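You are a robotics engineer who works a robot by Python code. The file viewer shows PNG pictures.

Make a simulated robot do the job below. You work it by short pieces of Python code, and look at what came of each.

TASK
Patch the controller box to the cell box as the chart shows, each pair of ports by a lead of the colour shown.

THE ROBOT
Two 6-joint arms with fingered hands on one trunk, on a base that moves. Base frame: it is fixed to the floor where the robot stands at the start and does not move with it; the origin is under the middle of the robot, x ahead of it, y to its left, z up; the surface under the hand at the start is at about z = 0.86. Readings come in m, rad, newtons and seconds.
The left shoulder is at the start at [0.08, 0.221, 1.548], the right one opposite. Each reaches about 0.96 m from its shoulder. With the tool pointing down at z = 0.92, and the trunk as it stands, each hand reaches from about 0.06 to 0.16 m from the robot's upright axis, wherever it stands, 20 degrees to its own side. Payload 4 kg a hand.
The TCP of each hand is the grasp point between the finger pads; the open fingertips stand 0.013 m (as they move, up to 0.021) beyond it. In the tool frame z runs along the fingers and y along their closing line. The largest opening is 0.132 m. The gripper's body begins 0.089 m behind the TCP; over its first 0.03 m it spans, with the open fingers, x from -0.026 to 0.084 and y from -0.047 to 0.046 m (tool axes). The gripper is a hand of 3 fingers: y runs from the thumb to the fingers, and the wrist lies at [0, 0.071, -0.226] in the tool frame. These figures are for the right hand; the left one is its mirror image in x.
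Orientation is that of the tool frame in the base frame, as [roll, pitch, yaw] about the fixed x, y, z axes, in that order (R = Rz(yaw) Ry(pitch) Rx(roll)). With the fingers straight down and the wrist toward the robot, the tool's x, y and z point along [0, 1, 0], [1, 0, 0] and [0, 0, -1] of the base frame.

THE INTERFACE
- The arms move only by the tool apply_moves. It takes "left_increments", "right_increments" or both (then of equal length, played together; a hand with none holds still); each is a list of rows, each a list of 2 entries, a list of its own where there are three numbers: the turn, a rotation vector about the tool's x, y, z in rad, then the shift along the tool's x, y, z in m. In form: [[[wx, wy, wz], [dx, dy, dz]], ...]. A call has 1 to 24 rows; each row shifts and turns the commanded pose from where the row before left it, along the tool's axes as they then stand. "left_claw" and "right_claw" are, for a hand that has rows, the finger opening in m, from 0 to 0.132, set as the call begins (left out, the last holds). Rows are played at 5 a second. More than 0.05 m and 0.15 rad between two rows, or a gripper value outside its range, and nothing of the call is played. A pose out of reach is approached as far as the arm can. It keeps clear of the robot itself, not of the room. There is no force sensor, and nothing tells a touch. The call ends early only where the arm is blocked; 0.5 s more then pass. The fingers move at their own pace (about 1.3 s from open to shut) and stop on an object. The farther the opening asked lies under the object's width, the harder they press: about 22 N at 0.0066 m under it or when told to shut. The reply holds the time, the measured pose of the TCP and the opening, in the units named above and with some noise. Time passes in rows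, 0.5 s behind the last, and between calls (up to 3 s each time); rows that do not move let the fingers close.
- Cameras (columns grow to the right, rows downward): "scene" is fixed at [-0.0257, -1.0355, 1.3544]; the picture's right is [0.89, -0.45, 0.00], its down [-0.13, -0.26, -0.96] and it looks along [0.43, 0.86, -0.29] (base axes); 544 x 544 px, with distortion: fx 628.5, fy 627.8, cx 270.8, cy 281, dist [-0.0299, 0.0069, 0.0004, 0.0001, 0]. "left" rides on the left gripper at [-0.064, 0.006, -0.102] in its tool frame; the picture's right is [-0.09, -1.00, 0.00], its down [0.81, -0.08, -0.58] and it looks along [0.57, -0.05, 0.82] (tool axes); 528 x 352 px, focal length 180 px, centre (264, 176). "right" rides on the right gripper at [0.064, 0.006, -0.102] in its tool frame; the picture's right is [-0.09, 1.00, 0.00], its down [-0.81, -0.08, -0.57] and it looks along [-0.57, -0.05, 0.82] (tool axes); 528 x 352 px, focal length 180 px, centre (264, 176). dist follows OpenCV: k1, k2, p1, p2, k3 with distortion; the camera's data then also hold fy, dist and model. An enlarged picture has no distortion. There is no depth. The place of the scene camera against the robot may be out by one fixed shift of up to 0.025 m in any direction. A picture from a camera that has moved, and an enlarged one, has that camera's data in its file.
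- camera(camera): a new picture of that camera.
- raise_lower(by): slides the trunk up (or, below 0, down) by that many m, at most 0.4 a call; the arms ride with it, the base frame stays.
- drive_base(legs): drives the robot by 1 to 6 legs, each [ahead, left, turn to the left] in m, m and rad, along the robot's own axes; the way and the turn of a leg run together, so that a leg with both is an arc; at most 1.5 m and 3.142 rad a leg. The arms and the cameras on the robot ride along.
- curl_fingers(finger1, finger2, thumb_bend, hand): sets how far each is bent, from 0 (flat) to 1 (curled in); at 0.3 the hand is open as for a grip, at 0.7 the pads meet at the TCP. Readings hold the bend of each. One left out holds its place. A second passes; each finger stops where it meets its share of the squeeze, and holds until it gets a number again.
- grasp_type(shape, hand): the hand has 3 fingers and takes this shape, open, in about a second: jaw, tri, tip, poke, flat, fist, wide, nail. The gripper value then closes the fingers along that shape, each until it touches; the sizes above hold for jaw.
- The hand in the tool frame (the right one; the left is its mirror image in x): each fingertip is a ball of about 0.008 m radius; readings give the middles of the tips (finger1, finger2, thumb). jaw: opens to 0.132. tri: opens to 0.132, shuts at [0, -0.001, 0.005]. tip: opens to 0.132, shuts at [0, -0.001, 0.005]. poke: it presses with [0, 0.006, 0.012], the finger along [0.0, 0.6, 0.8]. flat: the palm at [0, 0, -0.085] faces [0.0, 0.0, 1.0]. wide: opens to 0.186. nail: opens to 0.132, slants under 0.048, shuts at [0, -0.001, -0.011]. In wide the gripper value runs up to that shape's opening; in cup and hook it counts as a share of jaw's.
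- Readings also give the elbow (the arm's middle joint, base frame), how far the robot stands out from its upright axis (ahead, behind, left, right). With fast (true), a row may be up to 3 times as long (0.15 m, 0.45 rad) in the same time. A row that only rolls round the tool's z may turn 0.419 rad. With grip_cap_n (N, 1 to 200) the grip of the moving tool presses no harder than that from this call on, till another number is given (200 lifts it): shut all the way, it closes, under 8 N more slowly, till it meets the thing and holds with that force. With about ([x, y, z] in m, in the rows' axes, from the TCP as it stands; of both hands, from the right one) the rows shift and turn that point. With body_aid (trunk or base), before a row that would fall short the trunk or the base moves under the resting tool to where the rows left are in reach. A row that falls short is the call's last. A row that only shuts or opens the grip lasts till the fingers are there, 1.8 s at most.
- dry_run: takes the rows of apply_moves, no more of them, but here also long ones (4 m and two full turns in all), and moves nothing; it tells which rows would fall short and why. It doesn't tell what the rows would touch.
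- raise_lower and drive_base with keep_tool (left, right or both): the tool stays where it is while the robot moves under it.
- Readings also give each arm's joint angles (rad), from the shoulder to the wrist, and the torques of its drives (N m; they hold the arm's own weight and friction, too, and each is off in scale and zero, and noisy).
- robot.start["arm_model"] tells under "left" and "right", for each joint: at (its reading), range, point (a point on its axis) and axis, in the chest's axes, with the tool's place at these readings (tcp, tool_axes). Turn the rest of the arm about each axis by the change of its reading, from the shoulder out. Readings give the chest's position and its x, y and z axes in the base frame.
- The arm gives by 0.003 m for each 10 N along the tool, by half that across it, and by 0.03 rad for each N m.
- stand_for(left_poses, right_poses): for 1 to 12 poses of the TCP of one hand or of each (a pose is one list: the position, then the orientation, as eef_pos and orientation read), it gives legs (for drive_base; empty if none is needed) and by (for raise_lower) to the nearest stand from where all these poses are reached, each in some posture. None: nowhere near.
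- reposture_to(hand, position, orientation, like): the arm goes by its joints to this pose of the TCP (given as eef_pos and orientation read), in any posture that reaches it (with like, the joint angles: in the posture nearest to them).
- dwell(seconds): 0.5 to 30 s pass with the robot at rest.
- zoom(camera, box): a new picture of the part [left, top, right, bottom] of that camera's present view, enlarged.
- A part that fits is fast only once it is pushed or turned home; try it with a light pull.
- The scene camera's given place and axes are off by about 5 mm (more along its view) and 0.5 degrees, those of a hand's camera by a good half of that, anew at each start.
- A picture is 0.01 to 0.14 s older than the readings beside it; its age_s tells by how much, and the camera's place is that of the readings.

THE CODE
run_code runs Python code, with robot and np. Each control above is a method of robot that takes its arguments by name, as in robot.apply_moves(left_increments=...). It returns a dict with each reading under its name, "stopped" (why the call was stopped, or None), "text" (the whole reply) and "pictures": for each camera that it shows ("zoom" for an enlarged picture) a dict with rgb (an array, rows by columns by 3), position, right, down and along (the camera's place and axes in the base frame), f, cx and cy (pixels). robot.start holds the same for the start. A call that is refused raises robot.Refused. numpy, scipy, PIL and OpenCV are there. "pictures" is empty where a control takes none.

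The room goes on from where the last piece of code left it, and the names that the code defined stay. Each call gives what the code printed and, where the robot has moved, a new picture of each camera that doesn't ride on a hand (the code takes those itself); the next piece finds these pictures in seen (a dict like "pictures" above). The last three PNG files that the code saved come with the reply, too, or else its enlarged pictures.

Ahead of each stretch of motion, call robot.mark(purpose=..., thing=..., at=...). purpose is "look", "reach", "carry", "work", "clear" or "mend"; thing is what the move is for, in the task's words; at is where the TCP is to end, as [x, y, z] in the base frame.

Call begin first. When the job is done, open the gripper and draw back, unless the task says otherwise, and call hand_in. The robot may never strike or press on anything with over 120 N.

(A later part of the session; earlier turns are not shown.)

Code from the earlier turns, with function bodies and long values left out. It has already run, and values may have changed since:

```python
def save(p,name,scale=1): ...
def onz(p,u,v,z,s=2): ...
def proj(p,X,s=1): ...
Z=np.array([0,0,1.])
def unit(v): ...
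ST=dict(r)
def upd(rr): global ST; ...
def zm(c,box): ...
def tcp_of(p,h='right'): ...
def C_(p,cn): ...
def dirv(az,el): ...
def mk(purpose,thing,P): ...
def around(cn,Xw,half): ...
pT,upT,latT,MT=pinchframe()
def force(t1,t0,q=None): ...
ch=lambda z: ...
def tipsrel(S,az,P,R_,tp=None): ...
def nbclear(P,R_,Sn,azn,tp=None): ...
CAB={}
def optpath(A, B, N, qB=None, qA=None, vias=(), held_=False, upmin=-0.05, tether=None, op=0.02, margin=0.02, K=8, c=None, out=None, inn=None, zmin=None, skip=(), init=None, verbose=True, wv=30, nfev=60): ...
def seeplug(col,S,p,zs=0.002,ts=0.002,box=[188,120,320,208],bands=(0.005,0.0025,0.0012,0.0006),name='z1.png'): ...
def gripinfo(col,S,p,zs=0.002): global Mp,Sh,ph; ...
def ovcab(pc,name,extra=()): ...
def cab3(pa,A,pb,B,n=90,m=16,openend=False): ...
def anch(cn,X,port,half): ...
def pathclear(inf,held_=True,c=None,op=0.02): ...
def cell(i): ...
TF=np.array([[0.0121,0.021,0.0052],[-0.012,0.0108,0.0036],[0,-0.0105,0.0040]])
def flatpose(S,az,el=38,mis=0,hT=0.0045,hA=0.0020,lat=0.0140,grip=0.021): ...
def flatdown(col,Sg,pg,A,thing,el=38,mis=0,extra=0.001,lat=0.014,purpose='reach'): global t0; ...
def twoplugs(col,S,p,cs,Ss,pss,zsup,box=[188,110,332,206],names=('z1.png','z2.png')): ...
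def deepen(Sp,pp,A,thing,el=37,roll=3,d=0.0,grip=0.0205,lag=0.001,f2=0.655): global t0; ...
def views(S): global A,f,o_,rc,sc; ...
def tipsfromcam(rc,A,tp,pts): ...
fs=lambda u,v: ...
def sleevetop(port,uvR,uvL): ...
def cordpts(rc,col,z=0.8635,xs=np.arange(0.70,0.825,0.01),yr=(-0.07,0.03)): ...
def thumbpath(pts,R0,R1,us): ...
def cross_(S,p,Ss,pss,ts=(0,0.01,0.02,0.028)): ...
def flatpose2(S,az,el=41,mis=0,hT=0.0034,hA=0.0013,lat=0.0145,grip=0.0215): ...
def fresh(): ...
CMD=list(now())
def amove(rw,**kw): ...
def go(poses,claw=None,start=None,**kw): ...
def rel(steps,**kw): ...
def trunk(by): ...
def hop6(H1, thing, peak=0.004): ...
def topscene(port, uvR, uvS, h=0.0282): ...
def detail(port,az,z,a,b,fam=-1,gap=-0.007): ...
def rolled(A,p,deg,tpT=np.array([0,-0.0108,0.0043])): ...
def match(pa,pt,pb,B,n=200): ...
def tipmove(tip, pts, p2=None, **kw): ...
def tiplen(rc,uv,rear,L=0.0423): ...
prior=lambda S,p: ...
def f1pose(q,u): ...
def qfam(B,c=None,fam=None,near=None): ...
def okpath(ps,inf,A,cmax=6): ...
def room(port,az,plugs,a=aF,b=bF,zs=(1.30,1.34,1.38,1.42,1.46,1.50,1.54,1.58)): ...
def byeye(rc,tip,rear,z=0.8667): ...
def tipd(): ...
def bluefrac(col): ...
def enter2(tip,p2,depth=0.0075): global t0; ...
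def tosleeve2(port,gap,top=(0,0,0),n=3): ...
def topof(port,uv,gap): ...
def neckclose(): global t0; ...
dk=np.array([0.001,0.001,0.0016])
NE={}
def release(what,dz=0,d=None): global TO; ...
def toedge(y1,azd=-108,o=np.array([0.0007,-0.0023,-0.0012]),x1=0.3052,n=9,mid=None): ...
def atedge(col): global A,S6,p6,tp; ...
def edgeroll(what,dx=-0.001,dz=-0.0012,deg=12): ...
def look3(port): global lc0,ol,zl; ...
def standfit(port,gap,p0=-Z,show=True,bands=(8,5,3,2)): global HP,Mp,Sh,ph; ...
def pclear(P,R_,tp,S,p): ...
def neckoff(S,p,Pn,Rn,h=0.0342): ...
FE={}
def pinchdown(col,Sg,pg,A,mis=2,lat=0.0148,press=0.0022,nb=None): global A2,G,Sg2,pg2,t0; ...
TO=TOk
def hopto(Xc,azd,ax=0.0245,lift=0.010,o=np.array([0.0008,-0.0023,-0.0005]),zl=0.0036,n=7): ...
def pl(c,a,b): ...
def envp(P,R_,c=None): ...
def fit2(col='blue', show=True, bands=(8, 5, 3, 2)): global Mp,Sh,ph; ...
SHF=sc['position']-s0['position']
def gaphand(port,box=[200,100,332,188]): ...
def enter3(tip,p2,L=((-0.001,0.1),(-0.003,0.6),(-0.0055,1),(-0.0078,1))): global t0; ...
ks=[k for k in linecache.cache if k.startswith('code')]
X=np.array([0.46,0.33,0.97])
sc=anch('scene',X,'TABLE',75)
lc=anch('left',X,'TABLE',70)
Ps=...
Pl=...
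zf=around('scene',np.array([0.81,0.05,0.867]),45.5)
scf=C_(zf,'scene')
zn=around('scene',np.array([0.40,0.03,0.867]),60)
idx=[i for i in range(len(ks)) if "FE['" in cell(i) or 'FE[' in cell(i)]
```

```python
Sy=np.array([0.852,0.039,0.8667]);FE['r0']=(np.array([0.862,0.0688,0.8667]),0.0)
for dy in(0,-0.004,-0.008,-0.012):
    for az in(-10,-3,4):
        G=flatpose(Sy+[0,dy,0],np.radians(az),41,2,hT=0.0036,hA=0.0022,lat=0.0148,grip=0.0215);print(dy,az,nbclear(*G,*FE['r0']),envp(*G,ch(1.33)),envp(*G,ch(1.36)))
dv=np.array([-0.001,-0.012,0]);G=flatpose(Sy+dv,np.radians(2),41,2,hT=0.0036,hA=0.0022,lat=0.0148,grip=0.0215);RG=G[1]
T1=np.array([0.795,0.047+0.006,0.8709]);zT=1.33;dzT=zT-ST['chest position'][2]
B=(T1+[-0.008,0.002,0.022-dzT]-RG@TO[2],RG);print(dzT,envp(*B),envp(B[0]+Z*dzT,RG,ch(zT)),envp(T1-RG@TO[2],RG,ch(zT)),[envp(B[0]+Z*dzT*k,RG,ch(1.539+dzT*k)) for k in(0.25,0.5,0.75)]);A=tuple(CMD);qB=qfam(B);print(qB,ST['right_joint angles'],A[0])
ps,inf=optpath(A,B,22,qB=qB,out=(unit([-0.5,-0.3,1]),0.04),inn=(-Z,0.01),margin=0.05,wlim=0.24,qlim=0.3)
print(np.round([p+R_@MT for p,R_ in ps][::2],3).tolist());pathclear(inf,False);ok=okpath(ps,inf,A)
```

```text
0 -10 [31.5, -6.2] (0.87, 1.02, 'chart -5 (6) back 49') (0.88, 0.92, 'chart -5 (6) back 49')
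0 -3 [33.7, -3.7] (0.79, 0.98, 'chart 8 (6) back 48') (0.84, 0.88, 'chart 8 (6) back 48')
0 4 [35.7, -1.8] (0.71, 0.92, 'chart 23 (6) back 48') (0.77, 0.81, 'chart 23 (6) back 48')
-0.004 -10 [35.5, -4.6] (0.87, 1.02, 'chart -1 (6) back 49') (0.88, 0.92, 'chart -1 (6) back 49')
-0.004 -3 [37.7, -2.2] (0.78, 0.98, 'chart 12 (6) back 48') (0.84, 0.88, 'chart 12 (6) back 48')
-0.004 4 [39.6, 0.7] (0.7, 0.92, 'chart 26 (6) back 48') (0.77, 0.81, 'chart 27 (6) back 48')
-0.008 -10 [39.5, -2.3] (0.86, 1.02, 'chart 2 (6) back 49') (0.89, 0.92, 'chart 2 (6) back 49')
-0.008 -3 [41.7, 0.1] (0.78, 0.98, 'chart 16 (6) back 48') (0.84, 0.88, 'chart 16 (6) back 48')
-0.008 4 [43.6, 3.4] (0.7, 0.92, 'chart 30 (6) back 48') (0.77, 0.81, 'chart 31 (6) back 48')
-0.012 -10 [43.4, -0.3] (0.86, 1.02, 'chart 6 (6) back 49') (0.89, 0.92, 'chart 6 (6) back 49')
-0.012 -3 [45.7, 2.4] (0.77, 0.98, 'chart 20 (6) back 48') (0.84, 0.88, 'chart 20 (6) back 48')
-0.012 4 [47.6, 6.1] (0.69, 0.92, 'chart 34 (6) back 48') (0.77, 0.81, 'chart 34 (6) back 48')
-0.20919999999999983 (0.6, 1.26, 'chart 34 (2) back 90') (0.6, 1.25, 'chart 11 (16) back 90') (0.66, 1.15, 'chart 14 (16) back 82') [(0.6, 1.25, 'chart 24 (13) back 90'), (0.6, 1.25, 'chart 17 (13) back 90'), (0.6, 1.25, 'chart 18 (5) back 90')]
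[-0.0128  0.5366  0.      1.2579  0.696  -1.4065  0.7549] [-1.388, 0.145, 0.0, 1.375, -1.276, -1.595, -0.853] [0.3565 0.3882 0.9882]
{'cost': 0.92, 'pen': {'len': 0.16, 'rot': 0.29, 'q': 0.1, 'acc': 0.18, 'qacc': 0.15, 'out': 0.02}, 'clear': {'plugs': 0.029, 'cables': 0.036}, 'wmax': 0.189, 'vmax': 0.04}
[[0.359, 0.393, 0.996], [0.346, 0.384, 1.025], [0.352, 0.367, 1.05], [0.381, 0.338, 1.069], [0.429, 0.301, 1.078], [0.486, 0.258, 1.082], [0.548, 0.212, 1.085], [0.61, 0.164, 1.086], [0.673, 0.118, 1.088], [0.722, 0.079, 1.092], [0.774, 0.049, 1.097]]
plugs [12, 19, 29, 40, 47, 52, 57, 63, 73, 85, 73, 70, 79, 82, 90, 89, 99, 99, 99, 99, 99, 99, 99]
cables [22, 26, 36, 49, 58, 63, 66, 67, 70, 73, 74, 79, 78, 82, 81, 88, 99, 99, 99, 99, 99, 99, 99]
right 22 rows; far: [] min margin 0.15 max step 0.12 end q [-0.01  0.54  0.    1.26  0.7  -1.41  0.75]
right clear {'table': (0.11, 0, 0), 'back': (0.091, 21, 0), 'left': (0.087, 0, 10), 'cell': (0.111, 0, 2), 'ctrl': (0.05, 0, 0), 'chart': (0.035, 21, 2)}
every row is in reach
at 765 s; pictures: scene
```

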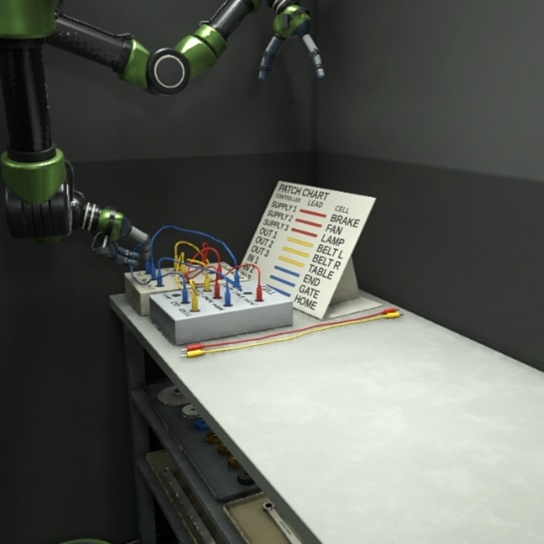

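```python
for x in(0.765,0.78,0.79):
    for az in(22,29,36):
        p=dirv(np.radians(az),0);S_=np.array([x,0.0685,0.8667])+p*0.023;G=flatpose(S_,np.radians(az),41,1,hT=0.0036,hA=0.0022,lat=0.0148,grip=0.0212);print(x,az,envp(*G,ch(1.33)),nbclear(*G,*FE['r0']),envp(G[0]+Z*0.05,G[1],ch(1.38)),envp(G[0]+Z*0.10,G[1],ch(1.43)))
RG=flatpose(Sy+dv,np.radians(10),41,2,hT=0.0036,hA=0.0022,lat=0.0148,grip=0.0215)[1]
B=(T1+[-0.006,-0.002,0.022-dzT]-RG@TO[2],RG);print(dzT,envp(*B),envp(B[0]+Z*dzT,RG,ch(zT)),envp(T1-RG@TO[2],RG,ch(zT)),[envp(B[0]+Z*dzT*k,RG,ch(1.539+dzT*k)) for k in(0.25,0.5,0.75)]);A=tuple(CMD);qB=qfam(B);print(qB)
ps,inf=optpath(A,B,20,qB=qB,out=(unit([-0.5,-0.3,1]),0.04),inn=(-Z,0.01),margin=0.05,wlim=0.24,qlim=0.3)
print(np.round([p+R_@MT for p,R_ in ps][::2],3).tolist());pathclear(inf,False);ok=okpath(ps,inf,A)
```

```text
0.765 22 (0.43, 1.13, 'chart 9 (5) back 112') [5.8, 3.4] (0.43, 1.13, 'chart 4 (13) back 112') (0.43, 1.13, 'chart 0 (13) back 112')
0.765 29 (0.36, 1.04, 'chart 14 (5) back 112') [4.2, 2.8] (0.36, 1.04, 'chart 6 (13) back 112') (0.36, 1.04, 'chart 4 (13) back 112')
0.765 36 (0.29, 0.92, 'chart 20 (5) back 113') [2.4, 2.0] (0.29, 0.92, 'chart 8 (13) back 113') (0.29, 0.92, 'chart 6 (2) back 113')
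0.78 22 (0.46, 1.04, 'chart 6 (8) back 97') [5.8, 3.4] (0.46, 1.04, 'chart 5 (5) back 97') (0.46, 1.04, 'chart -1 (13) back 97')
0.78 29 (0.39, 0.94, 'chart 11 (8) back 97') [4.2, 2.8] (0.39, 0.94, 'chart 11 (5) back 97') (0.39, 0.94, 'chart 2 (13) back 97')
0.78 36 (0.33, 0.8, 'chart 16 (8) back 98') [2.4, 2.0] (0.33, 0.8, 'chart 17 (13) back 98') (0.33, 0.8, 'chart 6 (13) back 98')
0.79 22 (0.48, 0.98, 'chart 2 (8) back 87') [5.8, 3.4] (0.48, 0.98, 'chart 7 (5) back 87') (0.48, 0.98, 'chart 1 (13) back 87')
0.79 29 (0.41, 0.86, 'chart 8 (8) back 87') [4.2, 2.8] (0.41, 0.86, 'chart 13 (5) back 87') (0.41, 0.86, 'chart 4 (13) back 87')
0.79 36 (0.36, 0.71, 'chart 14 (8) back 88') [2.4, 2.0] (0.36, 0.71, 'chart 19 (5) back 88') (0.36, 0.71, 'chart 7 (13) back 88')
-0.20919999999999983 (0.51, 1.17, 'chart 37 (2) back 86') (0.51, 1.16, 'chart 26 (16) back 86') (0.57, 1.07, 'chart 24 (8) back 80') [(0.51, 1.16, 'chart 30 (13) back 86'), (0.51, 1.16, 'chart 24 (13) back 86'), (0.51, 1.16, 'chart 28 (5) back 86')]
[ 0.0264  0.5885  0.      1.1705  0.7513 -1.4961  0.5993]
{'cost': 1.03, 'pen': {'len': 0.17, 'rot': 0.3, 'q': 0.12, 'acc': 0.22, 'qacc': 0.19, 'out': 0.03}, 'clear': {'plugs': 0.032, 'cables': 0.04}, 'wmax': 0.202, 'vmax': 0.044}
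[[0.358, 0.393, 0.998], [0.346, 0.381, 1.032], [0.362, 0.357, 1.057], [0.405, 0.32, 1.074], [0.464, 0.275, 1.081], [0.531, 0.225, 1.084], [0.599, 0.171, 1.086], [0.667, 0.12, 1.088], [0.723, 0.075, 1.093], [0.777, 0.045, 1.097]]
plugs [12, 21, 32, 43, 49, 54, 62, 72, 83, 71, 73, 81, 89, 87, 96, 99, 99, 99, 99, 99, 99]
cables [22, 28, 40, 53, 61, 64, 66, 70, 74, 75, 82, 81, 80, 86, 99, 99, 99, 99, 99, 99, 99]
right 20 rows; far: [] min margin 0.15 max step 0.13 end q [ 0.03  0.59  0.    1.17  0.75 -1.5   0.6 ]
right clear {'table': (0.112, 0, 0), 'back': (0.086, 19, 0), 'left': (0.088, 0, 10), 'cell': (0.112, 0, 2), 'ctrl': (0.052, 0, 0), 'chart': (0.038, 19, 2)}
every row is in reach
at 765 s; pictures: scene
```

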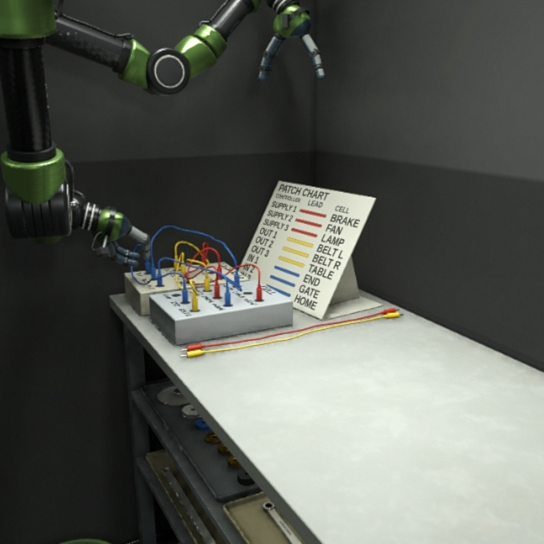

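```python
if ok:
    mk('reach','third yellow lead, far plug',B[0]+Z*dzT);go(ps,fast=True,grip_cap_n=15);trunk(dzT)
```

```text
t 770.3 err [-1.  -2.4  1.3] to CMD [-1.  -2.4  1.3] [ 0.001 -0.001 -0.003] cz 1.5412
773.6 None [0.0041, 0.1689, 1.3347] to CMD [-2.5 -2.8 -0.1] [[0.0121, 0.0207, 0.0056], [-0.0123, 0.0207, 0.006], [0.0001, -0.0108, 0.0038]]
at 774 s; pictures: scene, 3211_zoom.png
```

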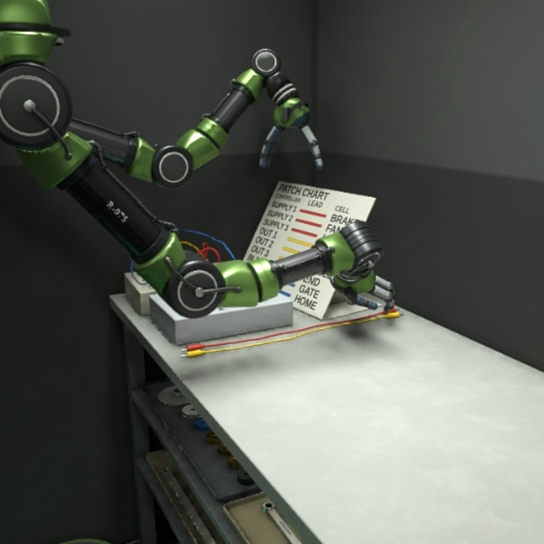

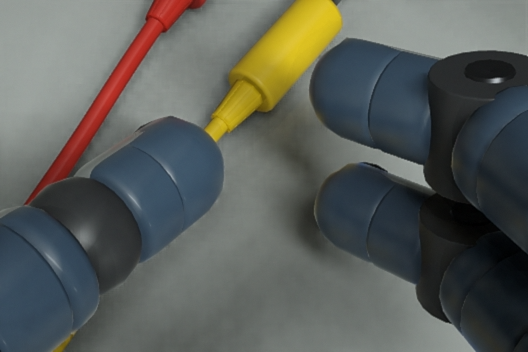

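```python
z_=zm('right',[150,60,380,213]);rc=C_(z_,'right');save(z_,'z3.png',2);A=tcp_of(z_);print((A[0]-CMD[0])*1e3,A[0]+A[1]@TO[2])
for X in[Sy,Sy-dirv(np.radians(-10),0)*0.038,[0.795,0.047,0.865],FE['r0'][0]]: print(np.round(proj(rc,np.array(X),2)))
save(around('scene',np.array([0.74,0.06,0.93]),70),'z2.png',2);save(around('left',np.array([0.72,0.06,0.93]),80),'z1.png',2)
```

```text
[-2.4755 -2.75   -0.1034] [0.7866 0.0483 0.8928]
[607. 274.]
[492. 400.]
[432. 482.]
[505. 158.]
at 774 s; pictures: z3.png, z2.png, z1.png
```

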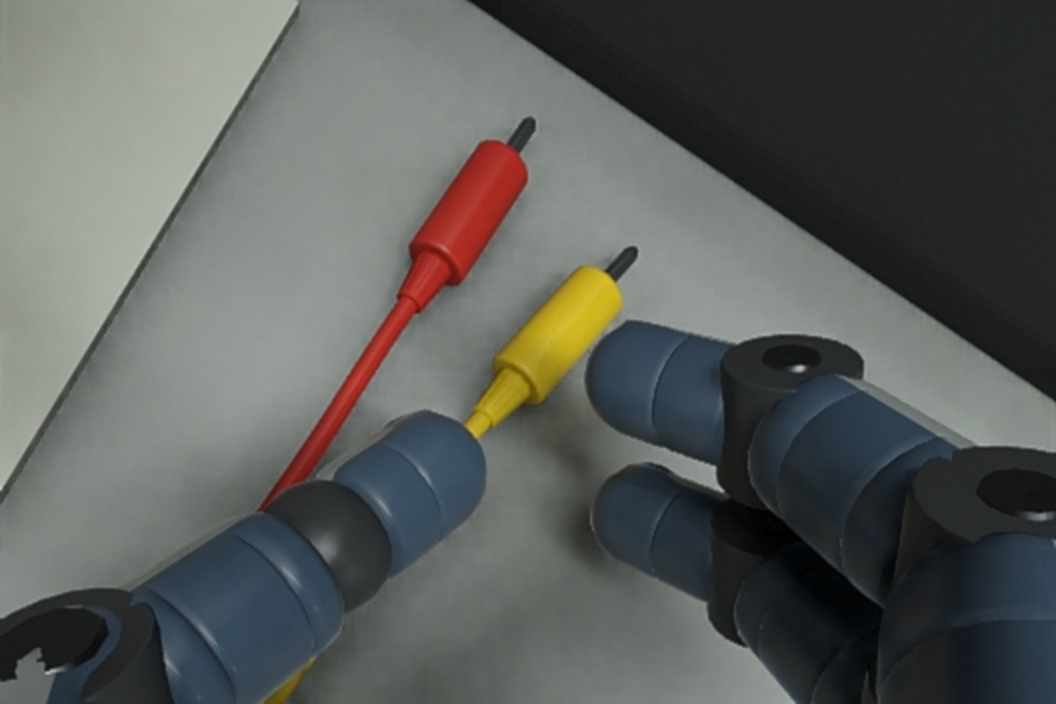

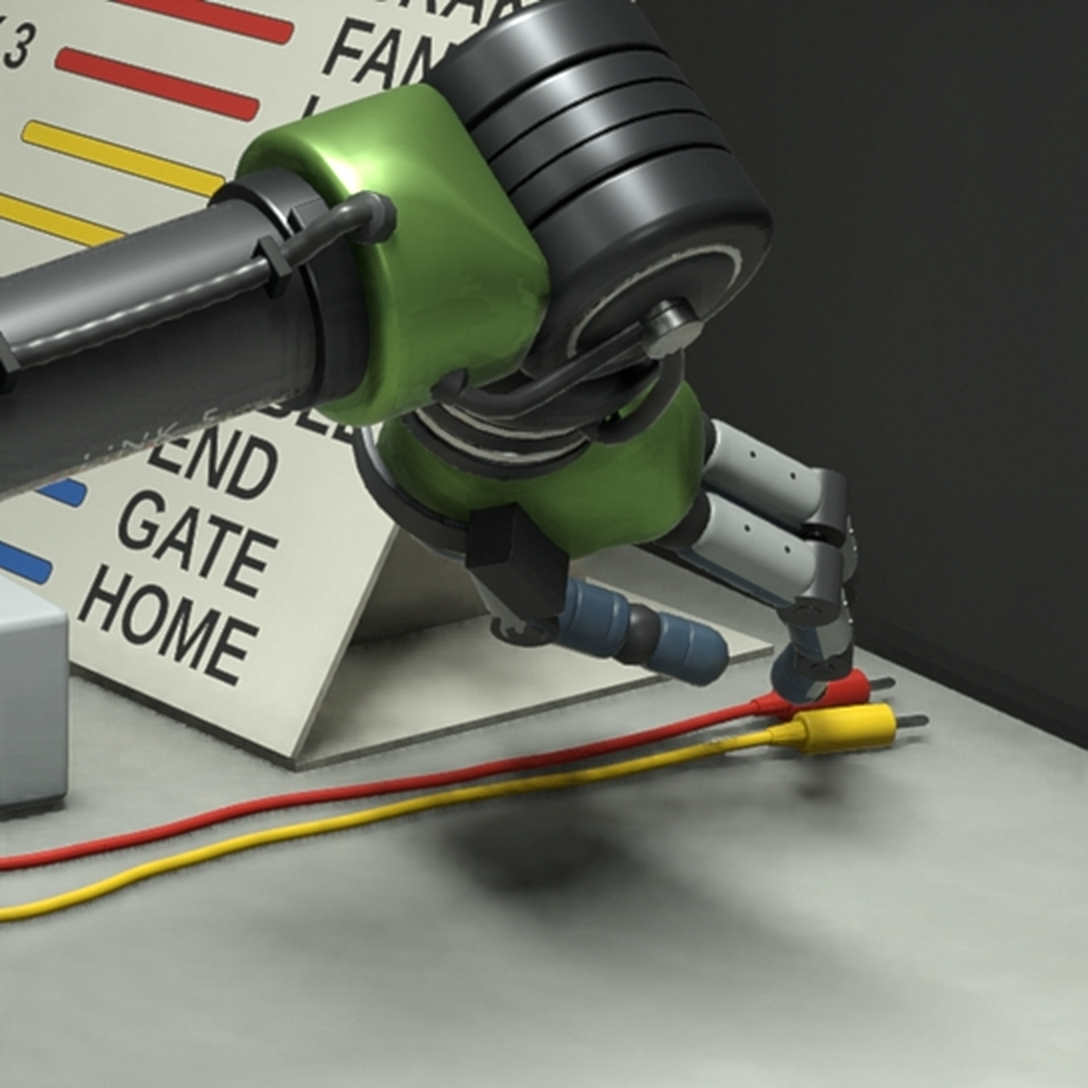

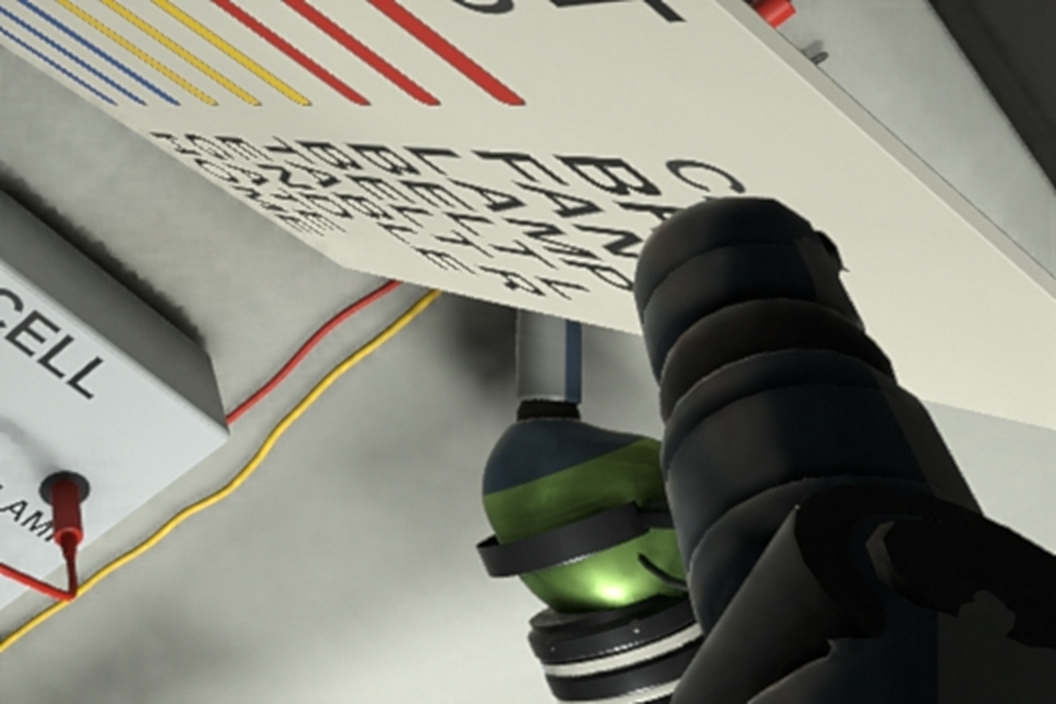

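```python
for nm,t_,r_ in[('y1',(634,248),(485,415)),('r0',(531,118),(409,303))]:
    S_,p_,L=byeye(rc,t_,r_);FE[nm]=(S_,np.arctan2(p_[1],p_[0]));print(nm,np.round(S_,4),round(np.degrees(FE[nm][1]),1),round(L,4))
cr=np.array([onz(rc,*q,z) for q,z in zip([(400,317),(350,394),(300,468),(268,508)],(0.8665,0.8655,0.864,0.8632))]);print(np.round(cr,4).tolist())
print(np.round([onz(rc,*q,z) for q,z in zip([(472,430),(290,685)],(0.8665,0.8626))],4).tolist())
Sy=FE['y1'][0];print(Sy-dirv(FE['y1'][1],0)*np.array([[0.021],[0.038],[0.05],[0.06]]))
```

```text
y1 [0.8471 0.0392 0.8667] -9.4 0.0505
r0 [0.8597 0.0688 0.8667] 0.9 0.0513
[[0.8191, 0.0682, 0.8665], [0.8011, 0.068, 0.8655], [0.7848, 0.0682, 0.864], [0.7758, 0.069, 0.8632]]
[[0.8073, 0.0458, 0.8665], [0.7518, 0.0495, 0.8626]]
[[0.8264 0.0426 0.8667]
 [0.8096 0.0454 0.8667]
 [0.7977 0.0474 0.8667]
 [0.7879 0.049  0.8667]]
at 774 s; pictures: none, as the robot has not moved
```

```python
dv=np.array([-0.001,-0.014,0]);Sexp=Sy+[0,-0.010,0];G=flatpose(Sexp,np.radians(1),41,2,hT=0.0036,hA=0.0022,lat=0.0148,grip=0.0215);TG=G[0]+G[1]@TF[2];print(TG,nbclear(*G,*FE['r0']),envp(*G))
T1=np.array([0.793,0.0553,0.8709])
pts=[T1+[-0.003,0,0.012],T1+[-0.001,0.0003,0.004],T1+dv*0.05-Z*0.0002,T1+dv*0.4-Z*0.0004,T1+dv*0.85-Z*0.0004,T1+dv*1.1,T1+dv+[0,0.002,0.007],T1+dv+[0.012,0.005,0.015],TG+[-0.008,0,0.016],TG+[0,0,0.015]]
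ps=thumbpath(pts,A[1],G[1],[0,0,0,0,0,0,0.15,0.5,0.85,1]);print([envp(*q)[2] for q in ps])
mk('reach','third yellow lead, far plug (ease it clear of its neighbour first)',G[0]);go(ps,start=A)
```

```text
[0.8249 0.0436 0.8703] [44.2, 2.5] (0.73, 0.98, 'chart 26 (6) back 53')
['chart 21 (16) back 85', 'chart 21 (16) back 83', 'chart 22 (16) back 82', 'chart 27 (16) back 82', 'chart 33 (16) back 83', 'chart 37 (16) back 83', 'chart 31 (16) back 83', 'chart 25 (16) back 72', 'chart 27 (16) back 60', 'chart 26 (6) back 53']
t 776.3 err [0.6 0.3 1.9] to CMD [-1.9 -2.6  1.8] [-0.001 -0.003 -0.001] cz 1.3347
at 776 s; pictures: scene
```

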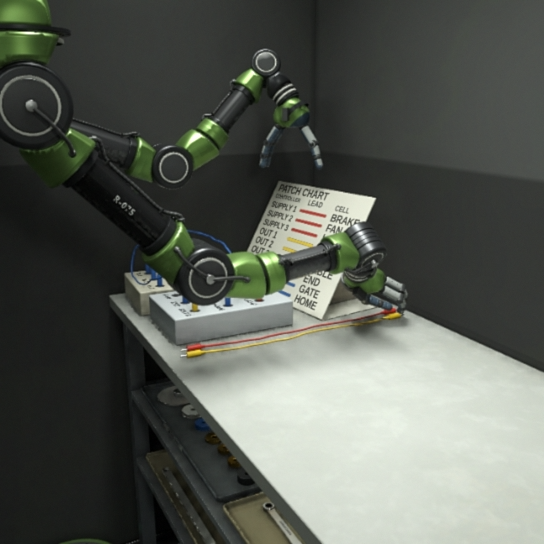

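```python
z_=zm('right',[150,60,380,213]);rc=C_(z_,'right');save(z_,'z3.png',2)
Sg,pg,A=seeplug('yellow',Sexp,dirv(np.radians(0),0),zs=0.00005);azg=np.arctan2(pg[1],pg[0]);print(tipsrel(Sg,azg,*A).tolist(),(A[0]-CMD[0])*1e3)
G=flatpose(Sg,azg,41,2,hT=0.0036,hA=0.0022,lat=0.0148,grip=0.0215);print(nbclear(*G,*FE['r0']),envp(*G))
```

```text
S [0.8515 0.0377 0.8667] az -0.1 tilt 0.0 misfit [0.131] shift [] bleed [0.6]
[[6.0, -12.9, 38.6], [18.4, -24.6, 21.8], [25.1, 8.6, 20.7]] [-0.9565 -0.0707  2.1147]
[35.5, -2.7] (0.76, 0.96, 'chart 15 (6) back 49')
at 776 s; pictures: z3.png, z1.png
```

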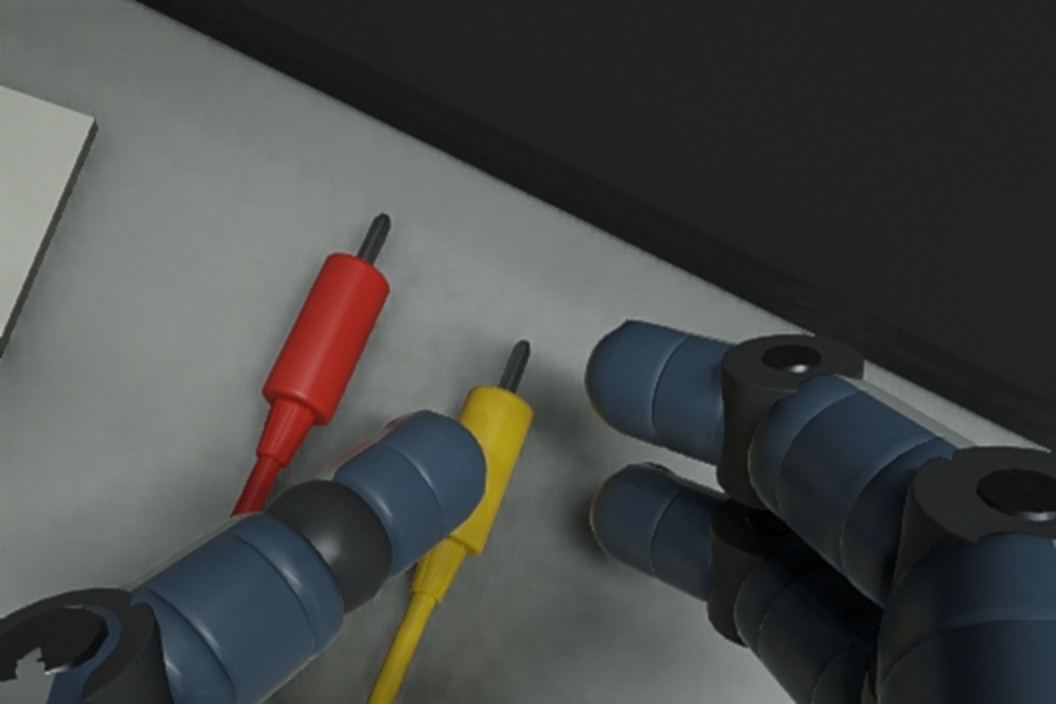

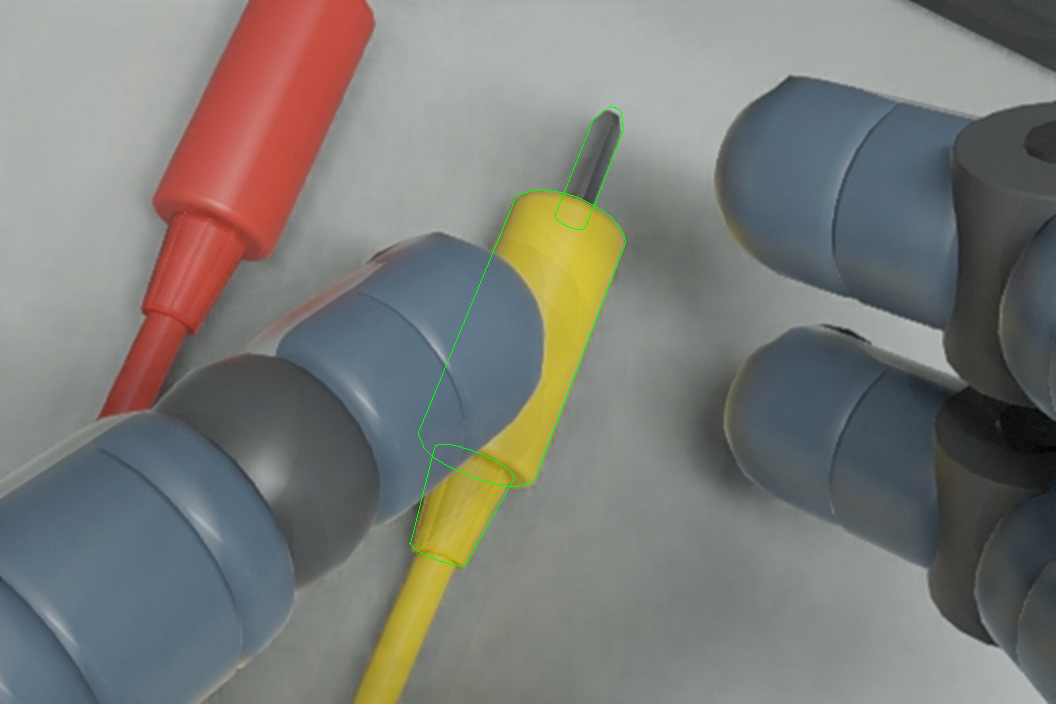

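```python
S_,p_,L=byeye(rc,(385,214),(274,460));FE['r0']=(S_,np.arctan2(p_[1],p_[0]));print(S_,np.degrees(FE['r0'][1]),L)
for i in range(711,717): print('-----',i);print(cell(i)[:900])
for dy in(0,-0.003,-0.006):
    G=flatpose(Sg+[0,dy,0],azg,41,2,hT=0.0036,hA=0.0022,lat=0.0148,grip=0.0215);print(dy,[nbclear(G[0]+Z*h,G[1],*FE['r0']) for h in(0.008,0.005,0.002,0)])
```

```text
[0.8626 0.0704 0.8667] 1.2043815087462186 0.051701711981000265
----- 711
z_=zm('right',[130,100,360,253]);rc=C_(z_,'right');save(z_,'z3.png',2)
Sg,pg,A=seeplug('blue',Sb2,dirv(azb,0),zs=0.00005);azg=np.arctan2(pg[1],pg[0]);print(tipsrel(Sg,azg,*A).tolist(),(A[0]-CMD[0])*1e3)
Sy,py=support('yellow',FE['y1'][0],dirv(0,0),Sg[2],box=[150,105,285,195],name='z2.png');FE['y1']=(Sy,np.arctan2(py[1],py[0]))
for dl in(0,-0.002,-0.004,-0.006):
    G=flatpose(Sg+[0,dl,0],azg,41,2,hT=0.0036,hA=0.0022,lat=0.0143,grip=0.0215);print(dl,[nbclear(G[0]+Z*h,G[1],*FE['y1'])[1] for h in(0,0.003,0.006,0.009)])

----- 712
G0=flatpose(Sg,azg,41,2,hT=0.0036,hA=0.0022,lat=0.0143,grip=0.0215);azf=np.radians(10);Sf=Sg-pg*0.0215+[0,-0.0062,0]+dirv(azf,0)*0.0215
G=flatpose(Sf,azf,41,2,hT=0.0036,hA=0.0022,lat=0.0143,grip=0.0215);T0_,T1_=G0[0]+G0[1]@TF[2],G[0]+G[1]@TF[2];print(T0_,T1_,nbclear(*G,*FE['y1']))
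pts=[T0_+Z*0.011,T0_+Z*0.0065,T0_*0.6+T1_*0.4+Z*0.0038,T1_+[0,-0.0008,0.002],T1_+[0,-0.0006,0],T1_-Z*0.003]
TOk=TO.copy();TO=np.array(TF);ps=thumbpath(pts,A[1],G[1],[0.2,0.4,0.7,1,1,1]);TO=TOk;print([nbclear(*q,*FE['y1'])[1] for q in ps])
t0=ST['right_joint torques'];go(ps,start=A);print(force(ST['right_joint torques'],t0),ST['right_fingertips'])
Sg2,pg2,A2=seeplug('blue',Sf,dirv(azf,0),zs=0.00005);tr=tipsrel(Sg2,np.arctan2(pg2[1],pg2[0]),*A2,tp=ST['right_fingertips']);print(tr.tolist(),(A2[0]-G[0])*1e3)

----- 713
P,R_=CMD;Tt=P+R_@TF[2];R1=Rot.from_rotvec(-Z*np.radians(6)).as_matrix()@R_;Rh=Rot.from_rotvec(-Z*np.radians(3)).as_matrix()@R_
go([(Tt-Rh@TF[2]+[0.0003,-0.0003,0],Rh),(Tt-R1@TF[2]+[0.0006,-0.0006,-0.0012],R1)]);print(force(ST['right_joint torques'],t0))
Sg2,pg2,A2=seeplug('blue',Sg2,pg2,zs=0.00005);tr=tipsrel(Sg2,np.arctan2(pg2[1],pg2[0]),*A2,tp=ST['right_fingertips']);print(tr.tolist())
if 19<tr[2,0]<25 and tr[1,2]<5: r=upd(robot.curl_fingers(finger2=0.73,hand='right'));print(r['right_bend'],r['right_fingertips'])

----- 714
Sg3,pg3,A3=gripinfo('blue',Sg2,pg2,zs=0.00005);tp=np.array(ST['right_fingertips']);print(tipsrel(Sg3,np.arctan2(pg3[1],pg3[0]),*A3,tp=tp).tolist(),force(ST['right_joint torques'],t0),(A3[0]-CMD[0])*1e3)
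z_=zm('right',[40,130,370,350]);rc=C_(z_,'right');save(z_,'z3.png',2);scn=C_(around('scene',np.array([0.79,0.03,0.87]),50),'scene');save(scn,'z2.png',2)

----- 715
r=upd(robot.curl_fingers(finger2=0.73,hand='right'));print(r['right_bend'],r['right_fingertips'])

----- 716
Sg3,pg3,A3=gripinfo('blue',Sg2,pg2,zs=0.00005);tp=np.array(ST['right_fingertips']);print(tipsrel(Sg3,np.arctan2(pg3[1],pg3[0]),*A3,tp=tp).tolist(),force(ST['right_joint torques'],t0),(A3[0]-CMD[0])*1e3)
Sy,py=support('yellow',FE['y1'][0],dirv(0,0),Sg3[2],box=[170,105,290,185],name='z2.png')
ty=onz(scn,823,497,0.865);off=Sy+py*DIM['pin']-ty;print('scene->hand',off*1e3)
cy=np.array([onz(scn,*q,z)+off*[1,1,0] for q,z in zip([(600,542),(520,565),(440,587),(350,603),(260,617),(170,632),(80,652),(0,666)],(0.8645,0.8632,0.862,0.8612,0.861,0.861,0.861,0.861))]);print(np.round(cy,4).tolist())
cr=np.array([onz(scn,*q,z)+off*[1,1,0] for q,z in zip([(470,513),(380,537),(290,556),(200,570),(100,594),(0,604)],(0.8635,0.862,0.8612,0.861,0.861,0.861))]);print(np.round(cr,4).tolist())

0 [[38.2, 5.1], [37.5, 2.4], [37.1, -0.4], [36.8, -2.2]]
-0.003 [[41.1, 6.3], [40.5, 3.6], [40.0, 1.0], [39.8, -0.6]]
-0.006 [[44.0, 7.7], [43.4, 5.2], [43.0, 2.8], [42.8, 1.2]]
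at 776 s; pictures: none, as the robot has not moved
```

```python
G0=flatpose(Sg,azg,41,2,hT=0.0036,hA=0.0022,lat=0.0146,grip=0.0215);azf=azg+np.radians(2);Sf=Sg-pg*0.0215+[0,-0.0035,0]+dirv(azf,0)*0.0215
G=flatpose(Sf,azf,41,2,hT=0.0036,hA=0.0022,lat=0.0143,grip=0.0215);T0_,T1_=G0[0]+G0[1]@TF[2],G[0]+G[1]@TF[2];print(T0_,T1_,nbclear(*G,*FE['r0']))
pts=[T0_+Z*0.012,T0_+Z*0.0065,T0_*0.6+T1_*0.4+Z*0.0036,T1_+[0,-0.0006,0.0015],T1_+[0,-0.0004,-0.0005],T1_-Z*0.0035]
TOk=TO.copy();TO=np.array(TF);ps=thumbpath(pts,A[1],G[1],[0.3,0.6,0.9,1,1,1]);TO=TOk;print([nbclear(*q,*FE['r0'])[1] for q in ps],[envp(*q)[2] for q in ps])
mk('reach','third yellow lead, far plug',G[0]);t0=ST['right_joint torques'];go(ps,start=A);print(force(ST['right_joint torques'],t0),ST['right_fingertips'])
Sg2,pg2,A2=seeplug('yellow',Sf,dirv(azf,0),zs=0.00005);tr=tipsrel(Sg2,np.arctan2(pg2[1],pg2[0]),*A2,tp=ST['right_fingertips']);print(tr.tolist(),(A2[0]-G[0])*1e3)
```

```text
[0.8296 0.0523 0.8703] [0.8291 0.0485 0.8703] [40.7, 0.4]
[8.5, 4.0, 2.0, 1.9, 0.3, -2.3] ['chart 18 (6) back 48', 'chart 18 (6) back 48', 'chart 20 (6) back 48', 'chart 23 (6) back 48', 'chart 23 (6) back 48', 'chart 23 (6) back 48']
t 778.2 err [-1.3 -2.2  3.3] to CMD [-2.2 -2.3  5.4] [-0.001 -0.009  0.002] cz 1.3347
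[-0.1133 -1.5465 -6.0607] [[0.0121, 0.0207, 0.0056], [-0.0123, 0.0207, 0.006], [-0.0002, -0.0104, 0.0043]]
S [0.8507 0.0313 0.8668] az -3.6 tilt 0.0 misfit [0.164] shift [] bleed [1.1]
[[2.5, -4.1, 21.2], [14.3, -16.9, 4.1], [23.5, 15.2, 3.7]] [-0.5723 -0.4889  0.1758]
at 778 s; pictures: scene, z1.png
```

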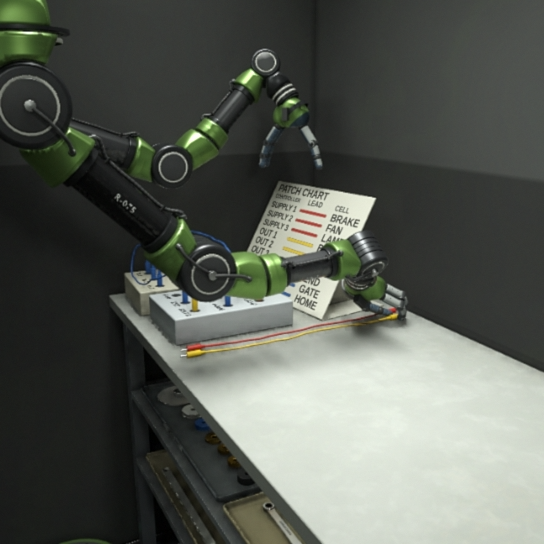

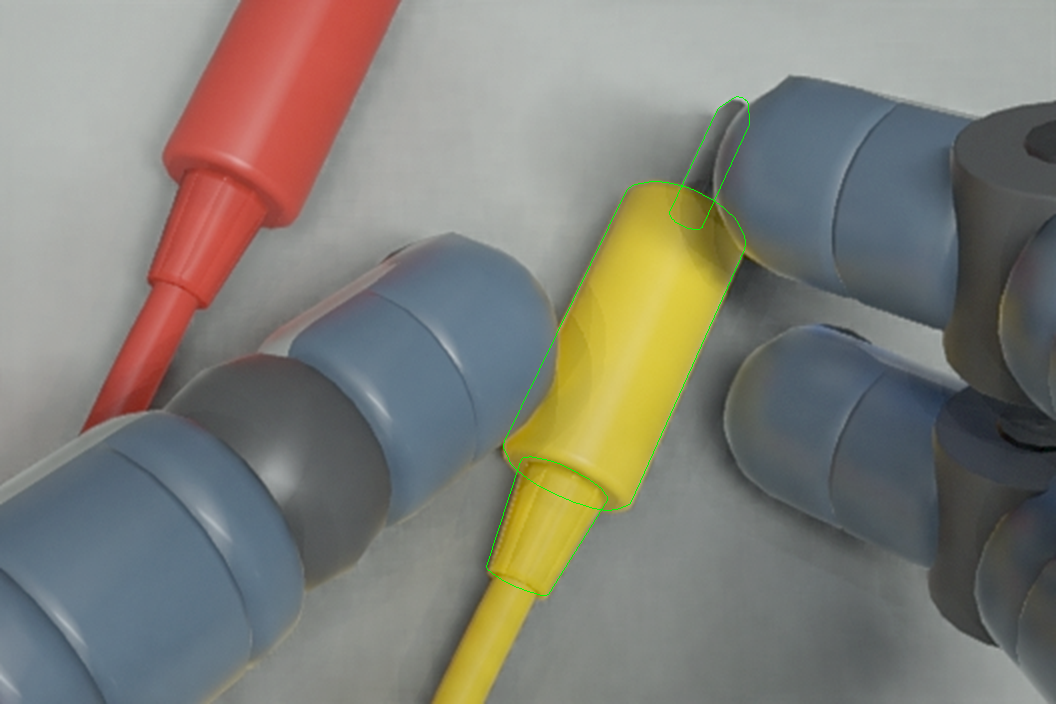

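```python
r=upd(robot.curl_fingers(finger2=0.73,hand='right'));print(r['right_bend'],r['right_fingertips'])
```

```text
[0.62, 0.7, 0.7] [[0.0121, 0.0207, 0.0056], [-0.0117, 0.009, 0.0034], [-0.0008, -0.0109, 0.0051]]
at 780 s; pictures: scene
```

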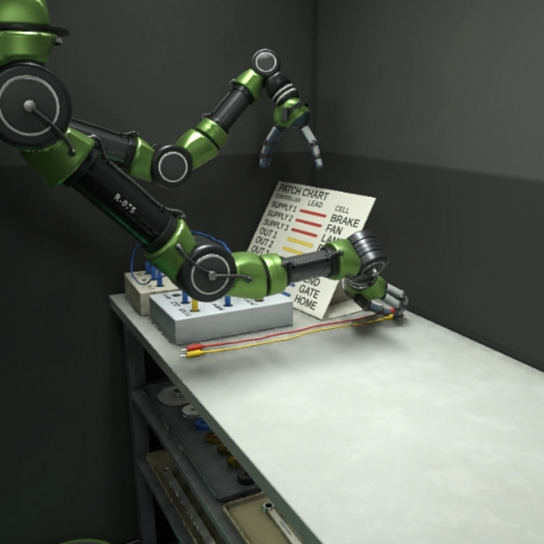

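```python
Sg3,pg3,A3=gripinfo('yellow',Sg2,pg2,zs=0.00005);tp=np.array(ST['right_fingertips']);print(tipsrel(Sg3,np.arctan2(pg3[1],pg3[0]),*A3,tp=tp).tolist(),force(ST['right_joint torques'],t0),(A3[0]-CMD[0])*1e3)
z_=zm('right',[40,130,370,350]);rc=C_(z_,'right');save(z_,'z3.png',2);scn=C_(around('scene',np.array([0.79,0.05,0.87]),50),'scene');save(scn,'z2.png',2)
```

```text
S [0.8497 0.0343 0.8668] az -3.3 tilt 0.2 misfit [0.131] shift [] bleed [0.7]
tips [[0.0121, 0.0207, 0.0056], [-0.0117, 0.009, 0.0034], [-0.0008, -0.0109, 0.0051]] d,grip,angle [ 3.8 21.3 42. ] axial A-T -2.2 tip distance 22.8
[[1.6, -7.8, 22.5], [20.2, -10.9, 3.7], [22.4, 11.8, 3.8]] [ 2.2951  1.5745 -9.585 ] [-1.7166 -1.3374  7.0964]
at 780 s; pictures: z1.png, z3.png, z2.png
```

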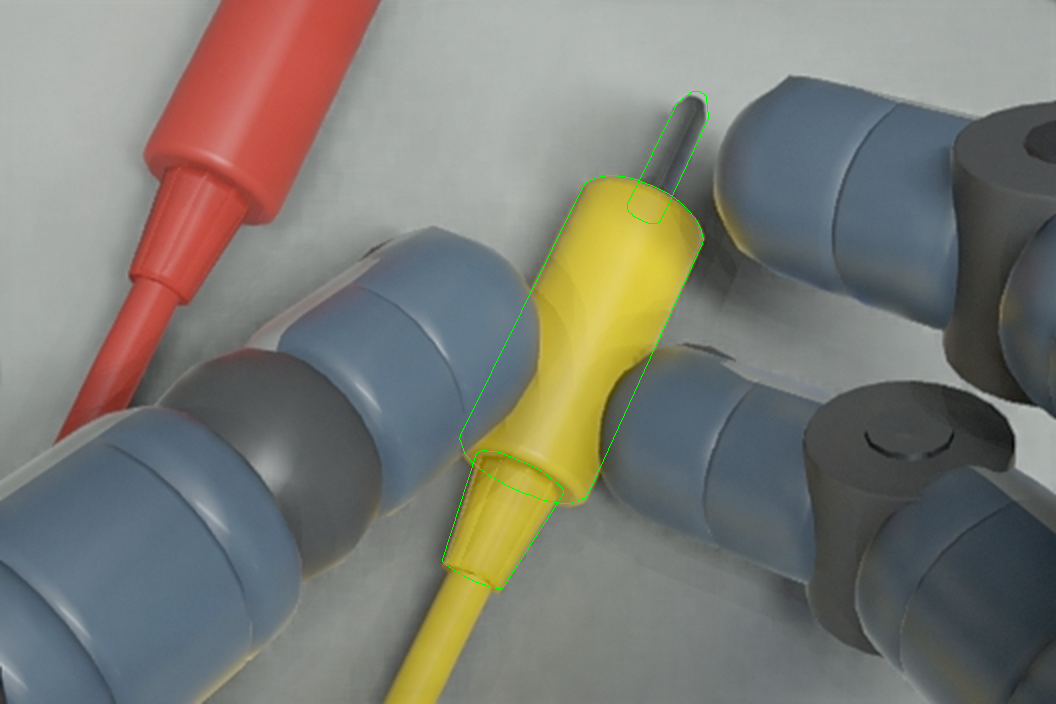

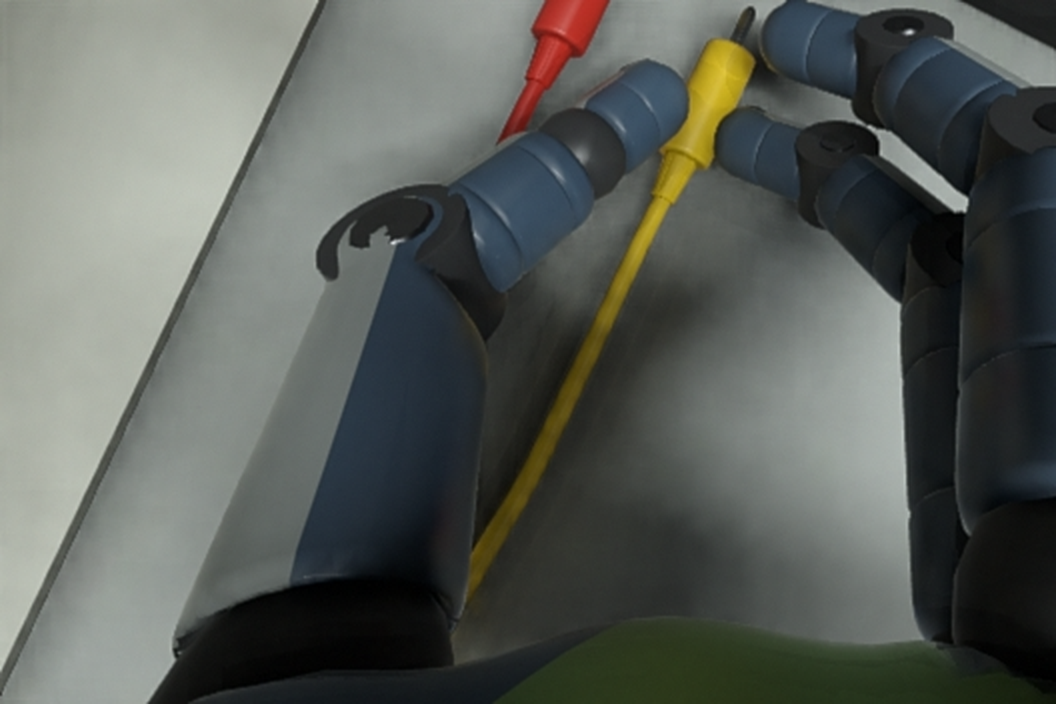

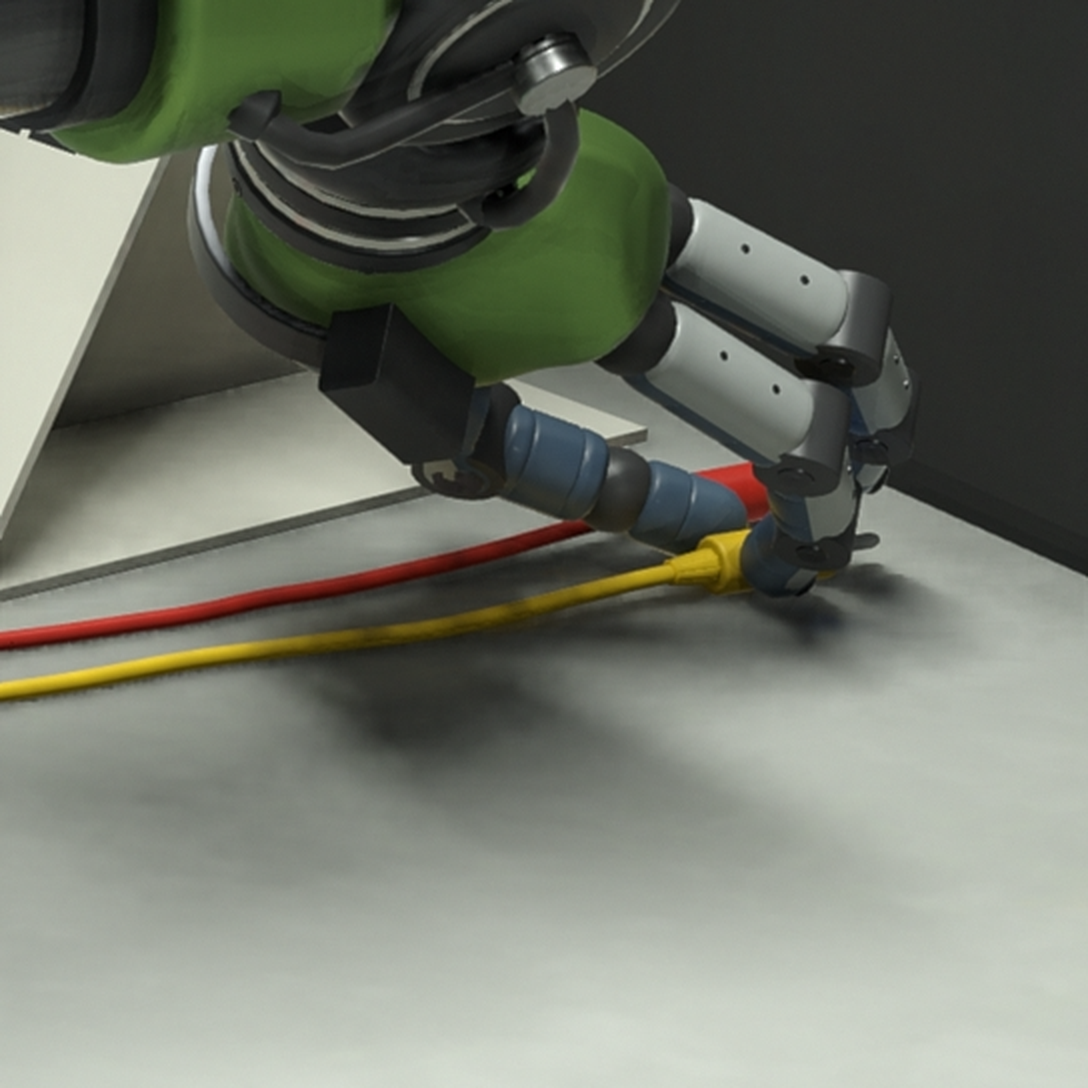

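```python
r=upd(robot.curl_fingers(finger2=0.672,hand='right'));print(r['right_bend'],r['right_fingertips'])
Sg2,pg2,A2=seeplug('yellow',Sg3,pg3,zs=0.00005);tr=tipsrel(Sg2,np.arctan2(pg2[1],pg2[0]),*A2,tp=ST['right_fingertips']);print(tr.tolist(),force(ST['right_joint torques'],t0),(A2[0]-CMD[0])*1e3)
```

```text
[0.62, 0.69, 0.67] [[0.0121, 0.0207, 0.0056], [-0.0121, 0.0113, 0.0049], [-0.0002, -0.0117, 0.0033]]
S [0.8506 0.0345 0.8668] az 2.3 tilt 0.2 misfit [0.089] shift [] bleed [0.1]
[[1.0, -9.4, 20.0], [18.1, -12.7, 0.7], [21.1, 13.0, 2.6]] [-1.9027  2.1766 -7.2438] [ 0.6289 -2.9305  4.5271]
at 781 s; pictures: scene, z1.png
```

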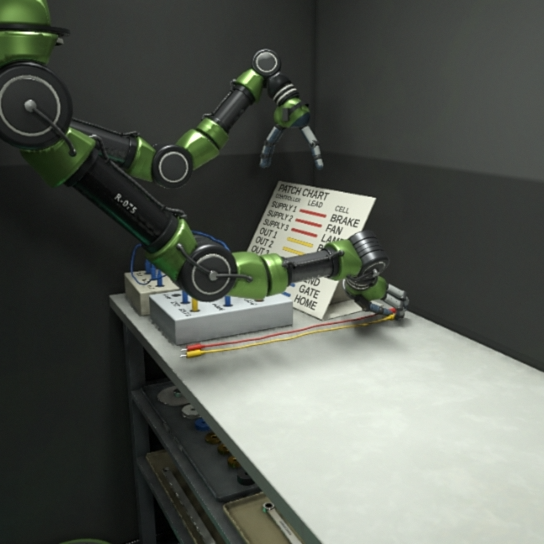

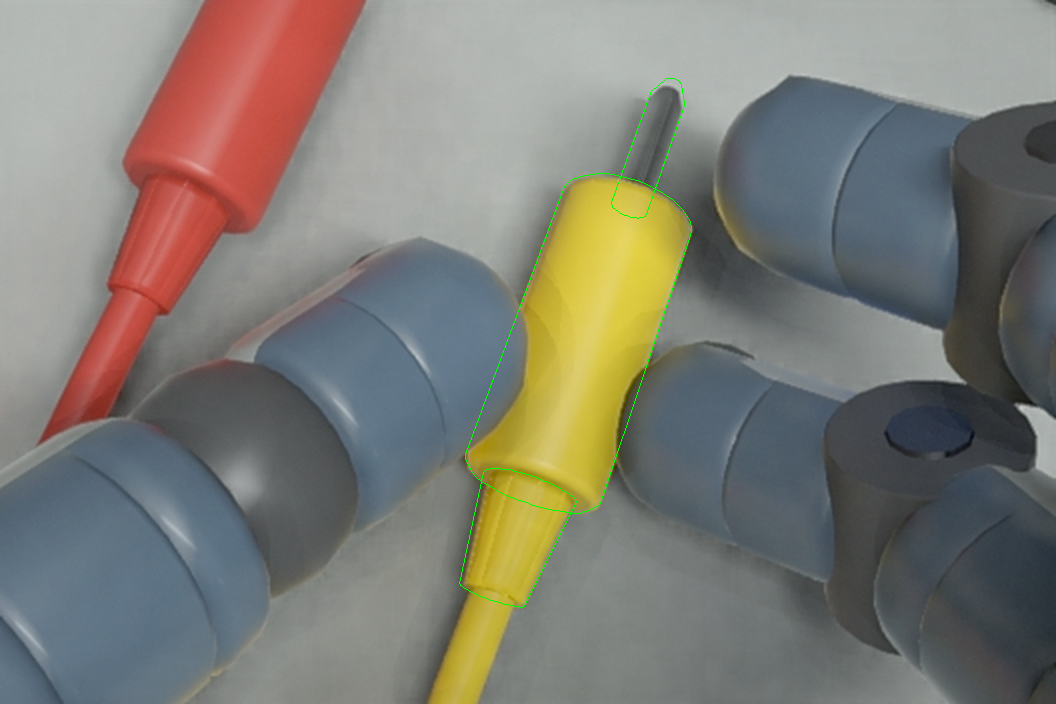

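```python
r=upd(robot.curl_fingers(finger2=0.73,hand='right'));print(r['right_bend'],r['right_fingertips'])
```

```text
[0.62, 0.69, 0.7] [[0.0121, 0.0207, 0.0056], [-0.0121, 0.0095, 0.0043], [-0.0006, -0.0107, 0.0052]]
at 783 s; pictures: scene
```

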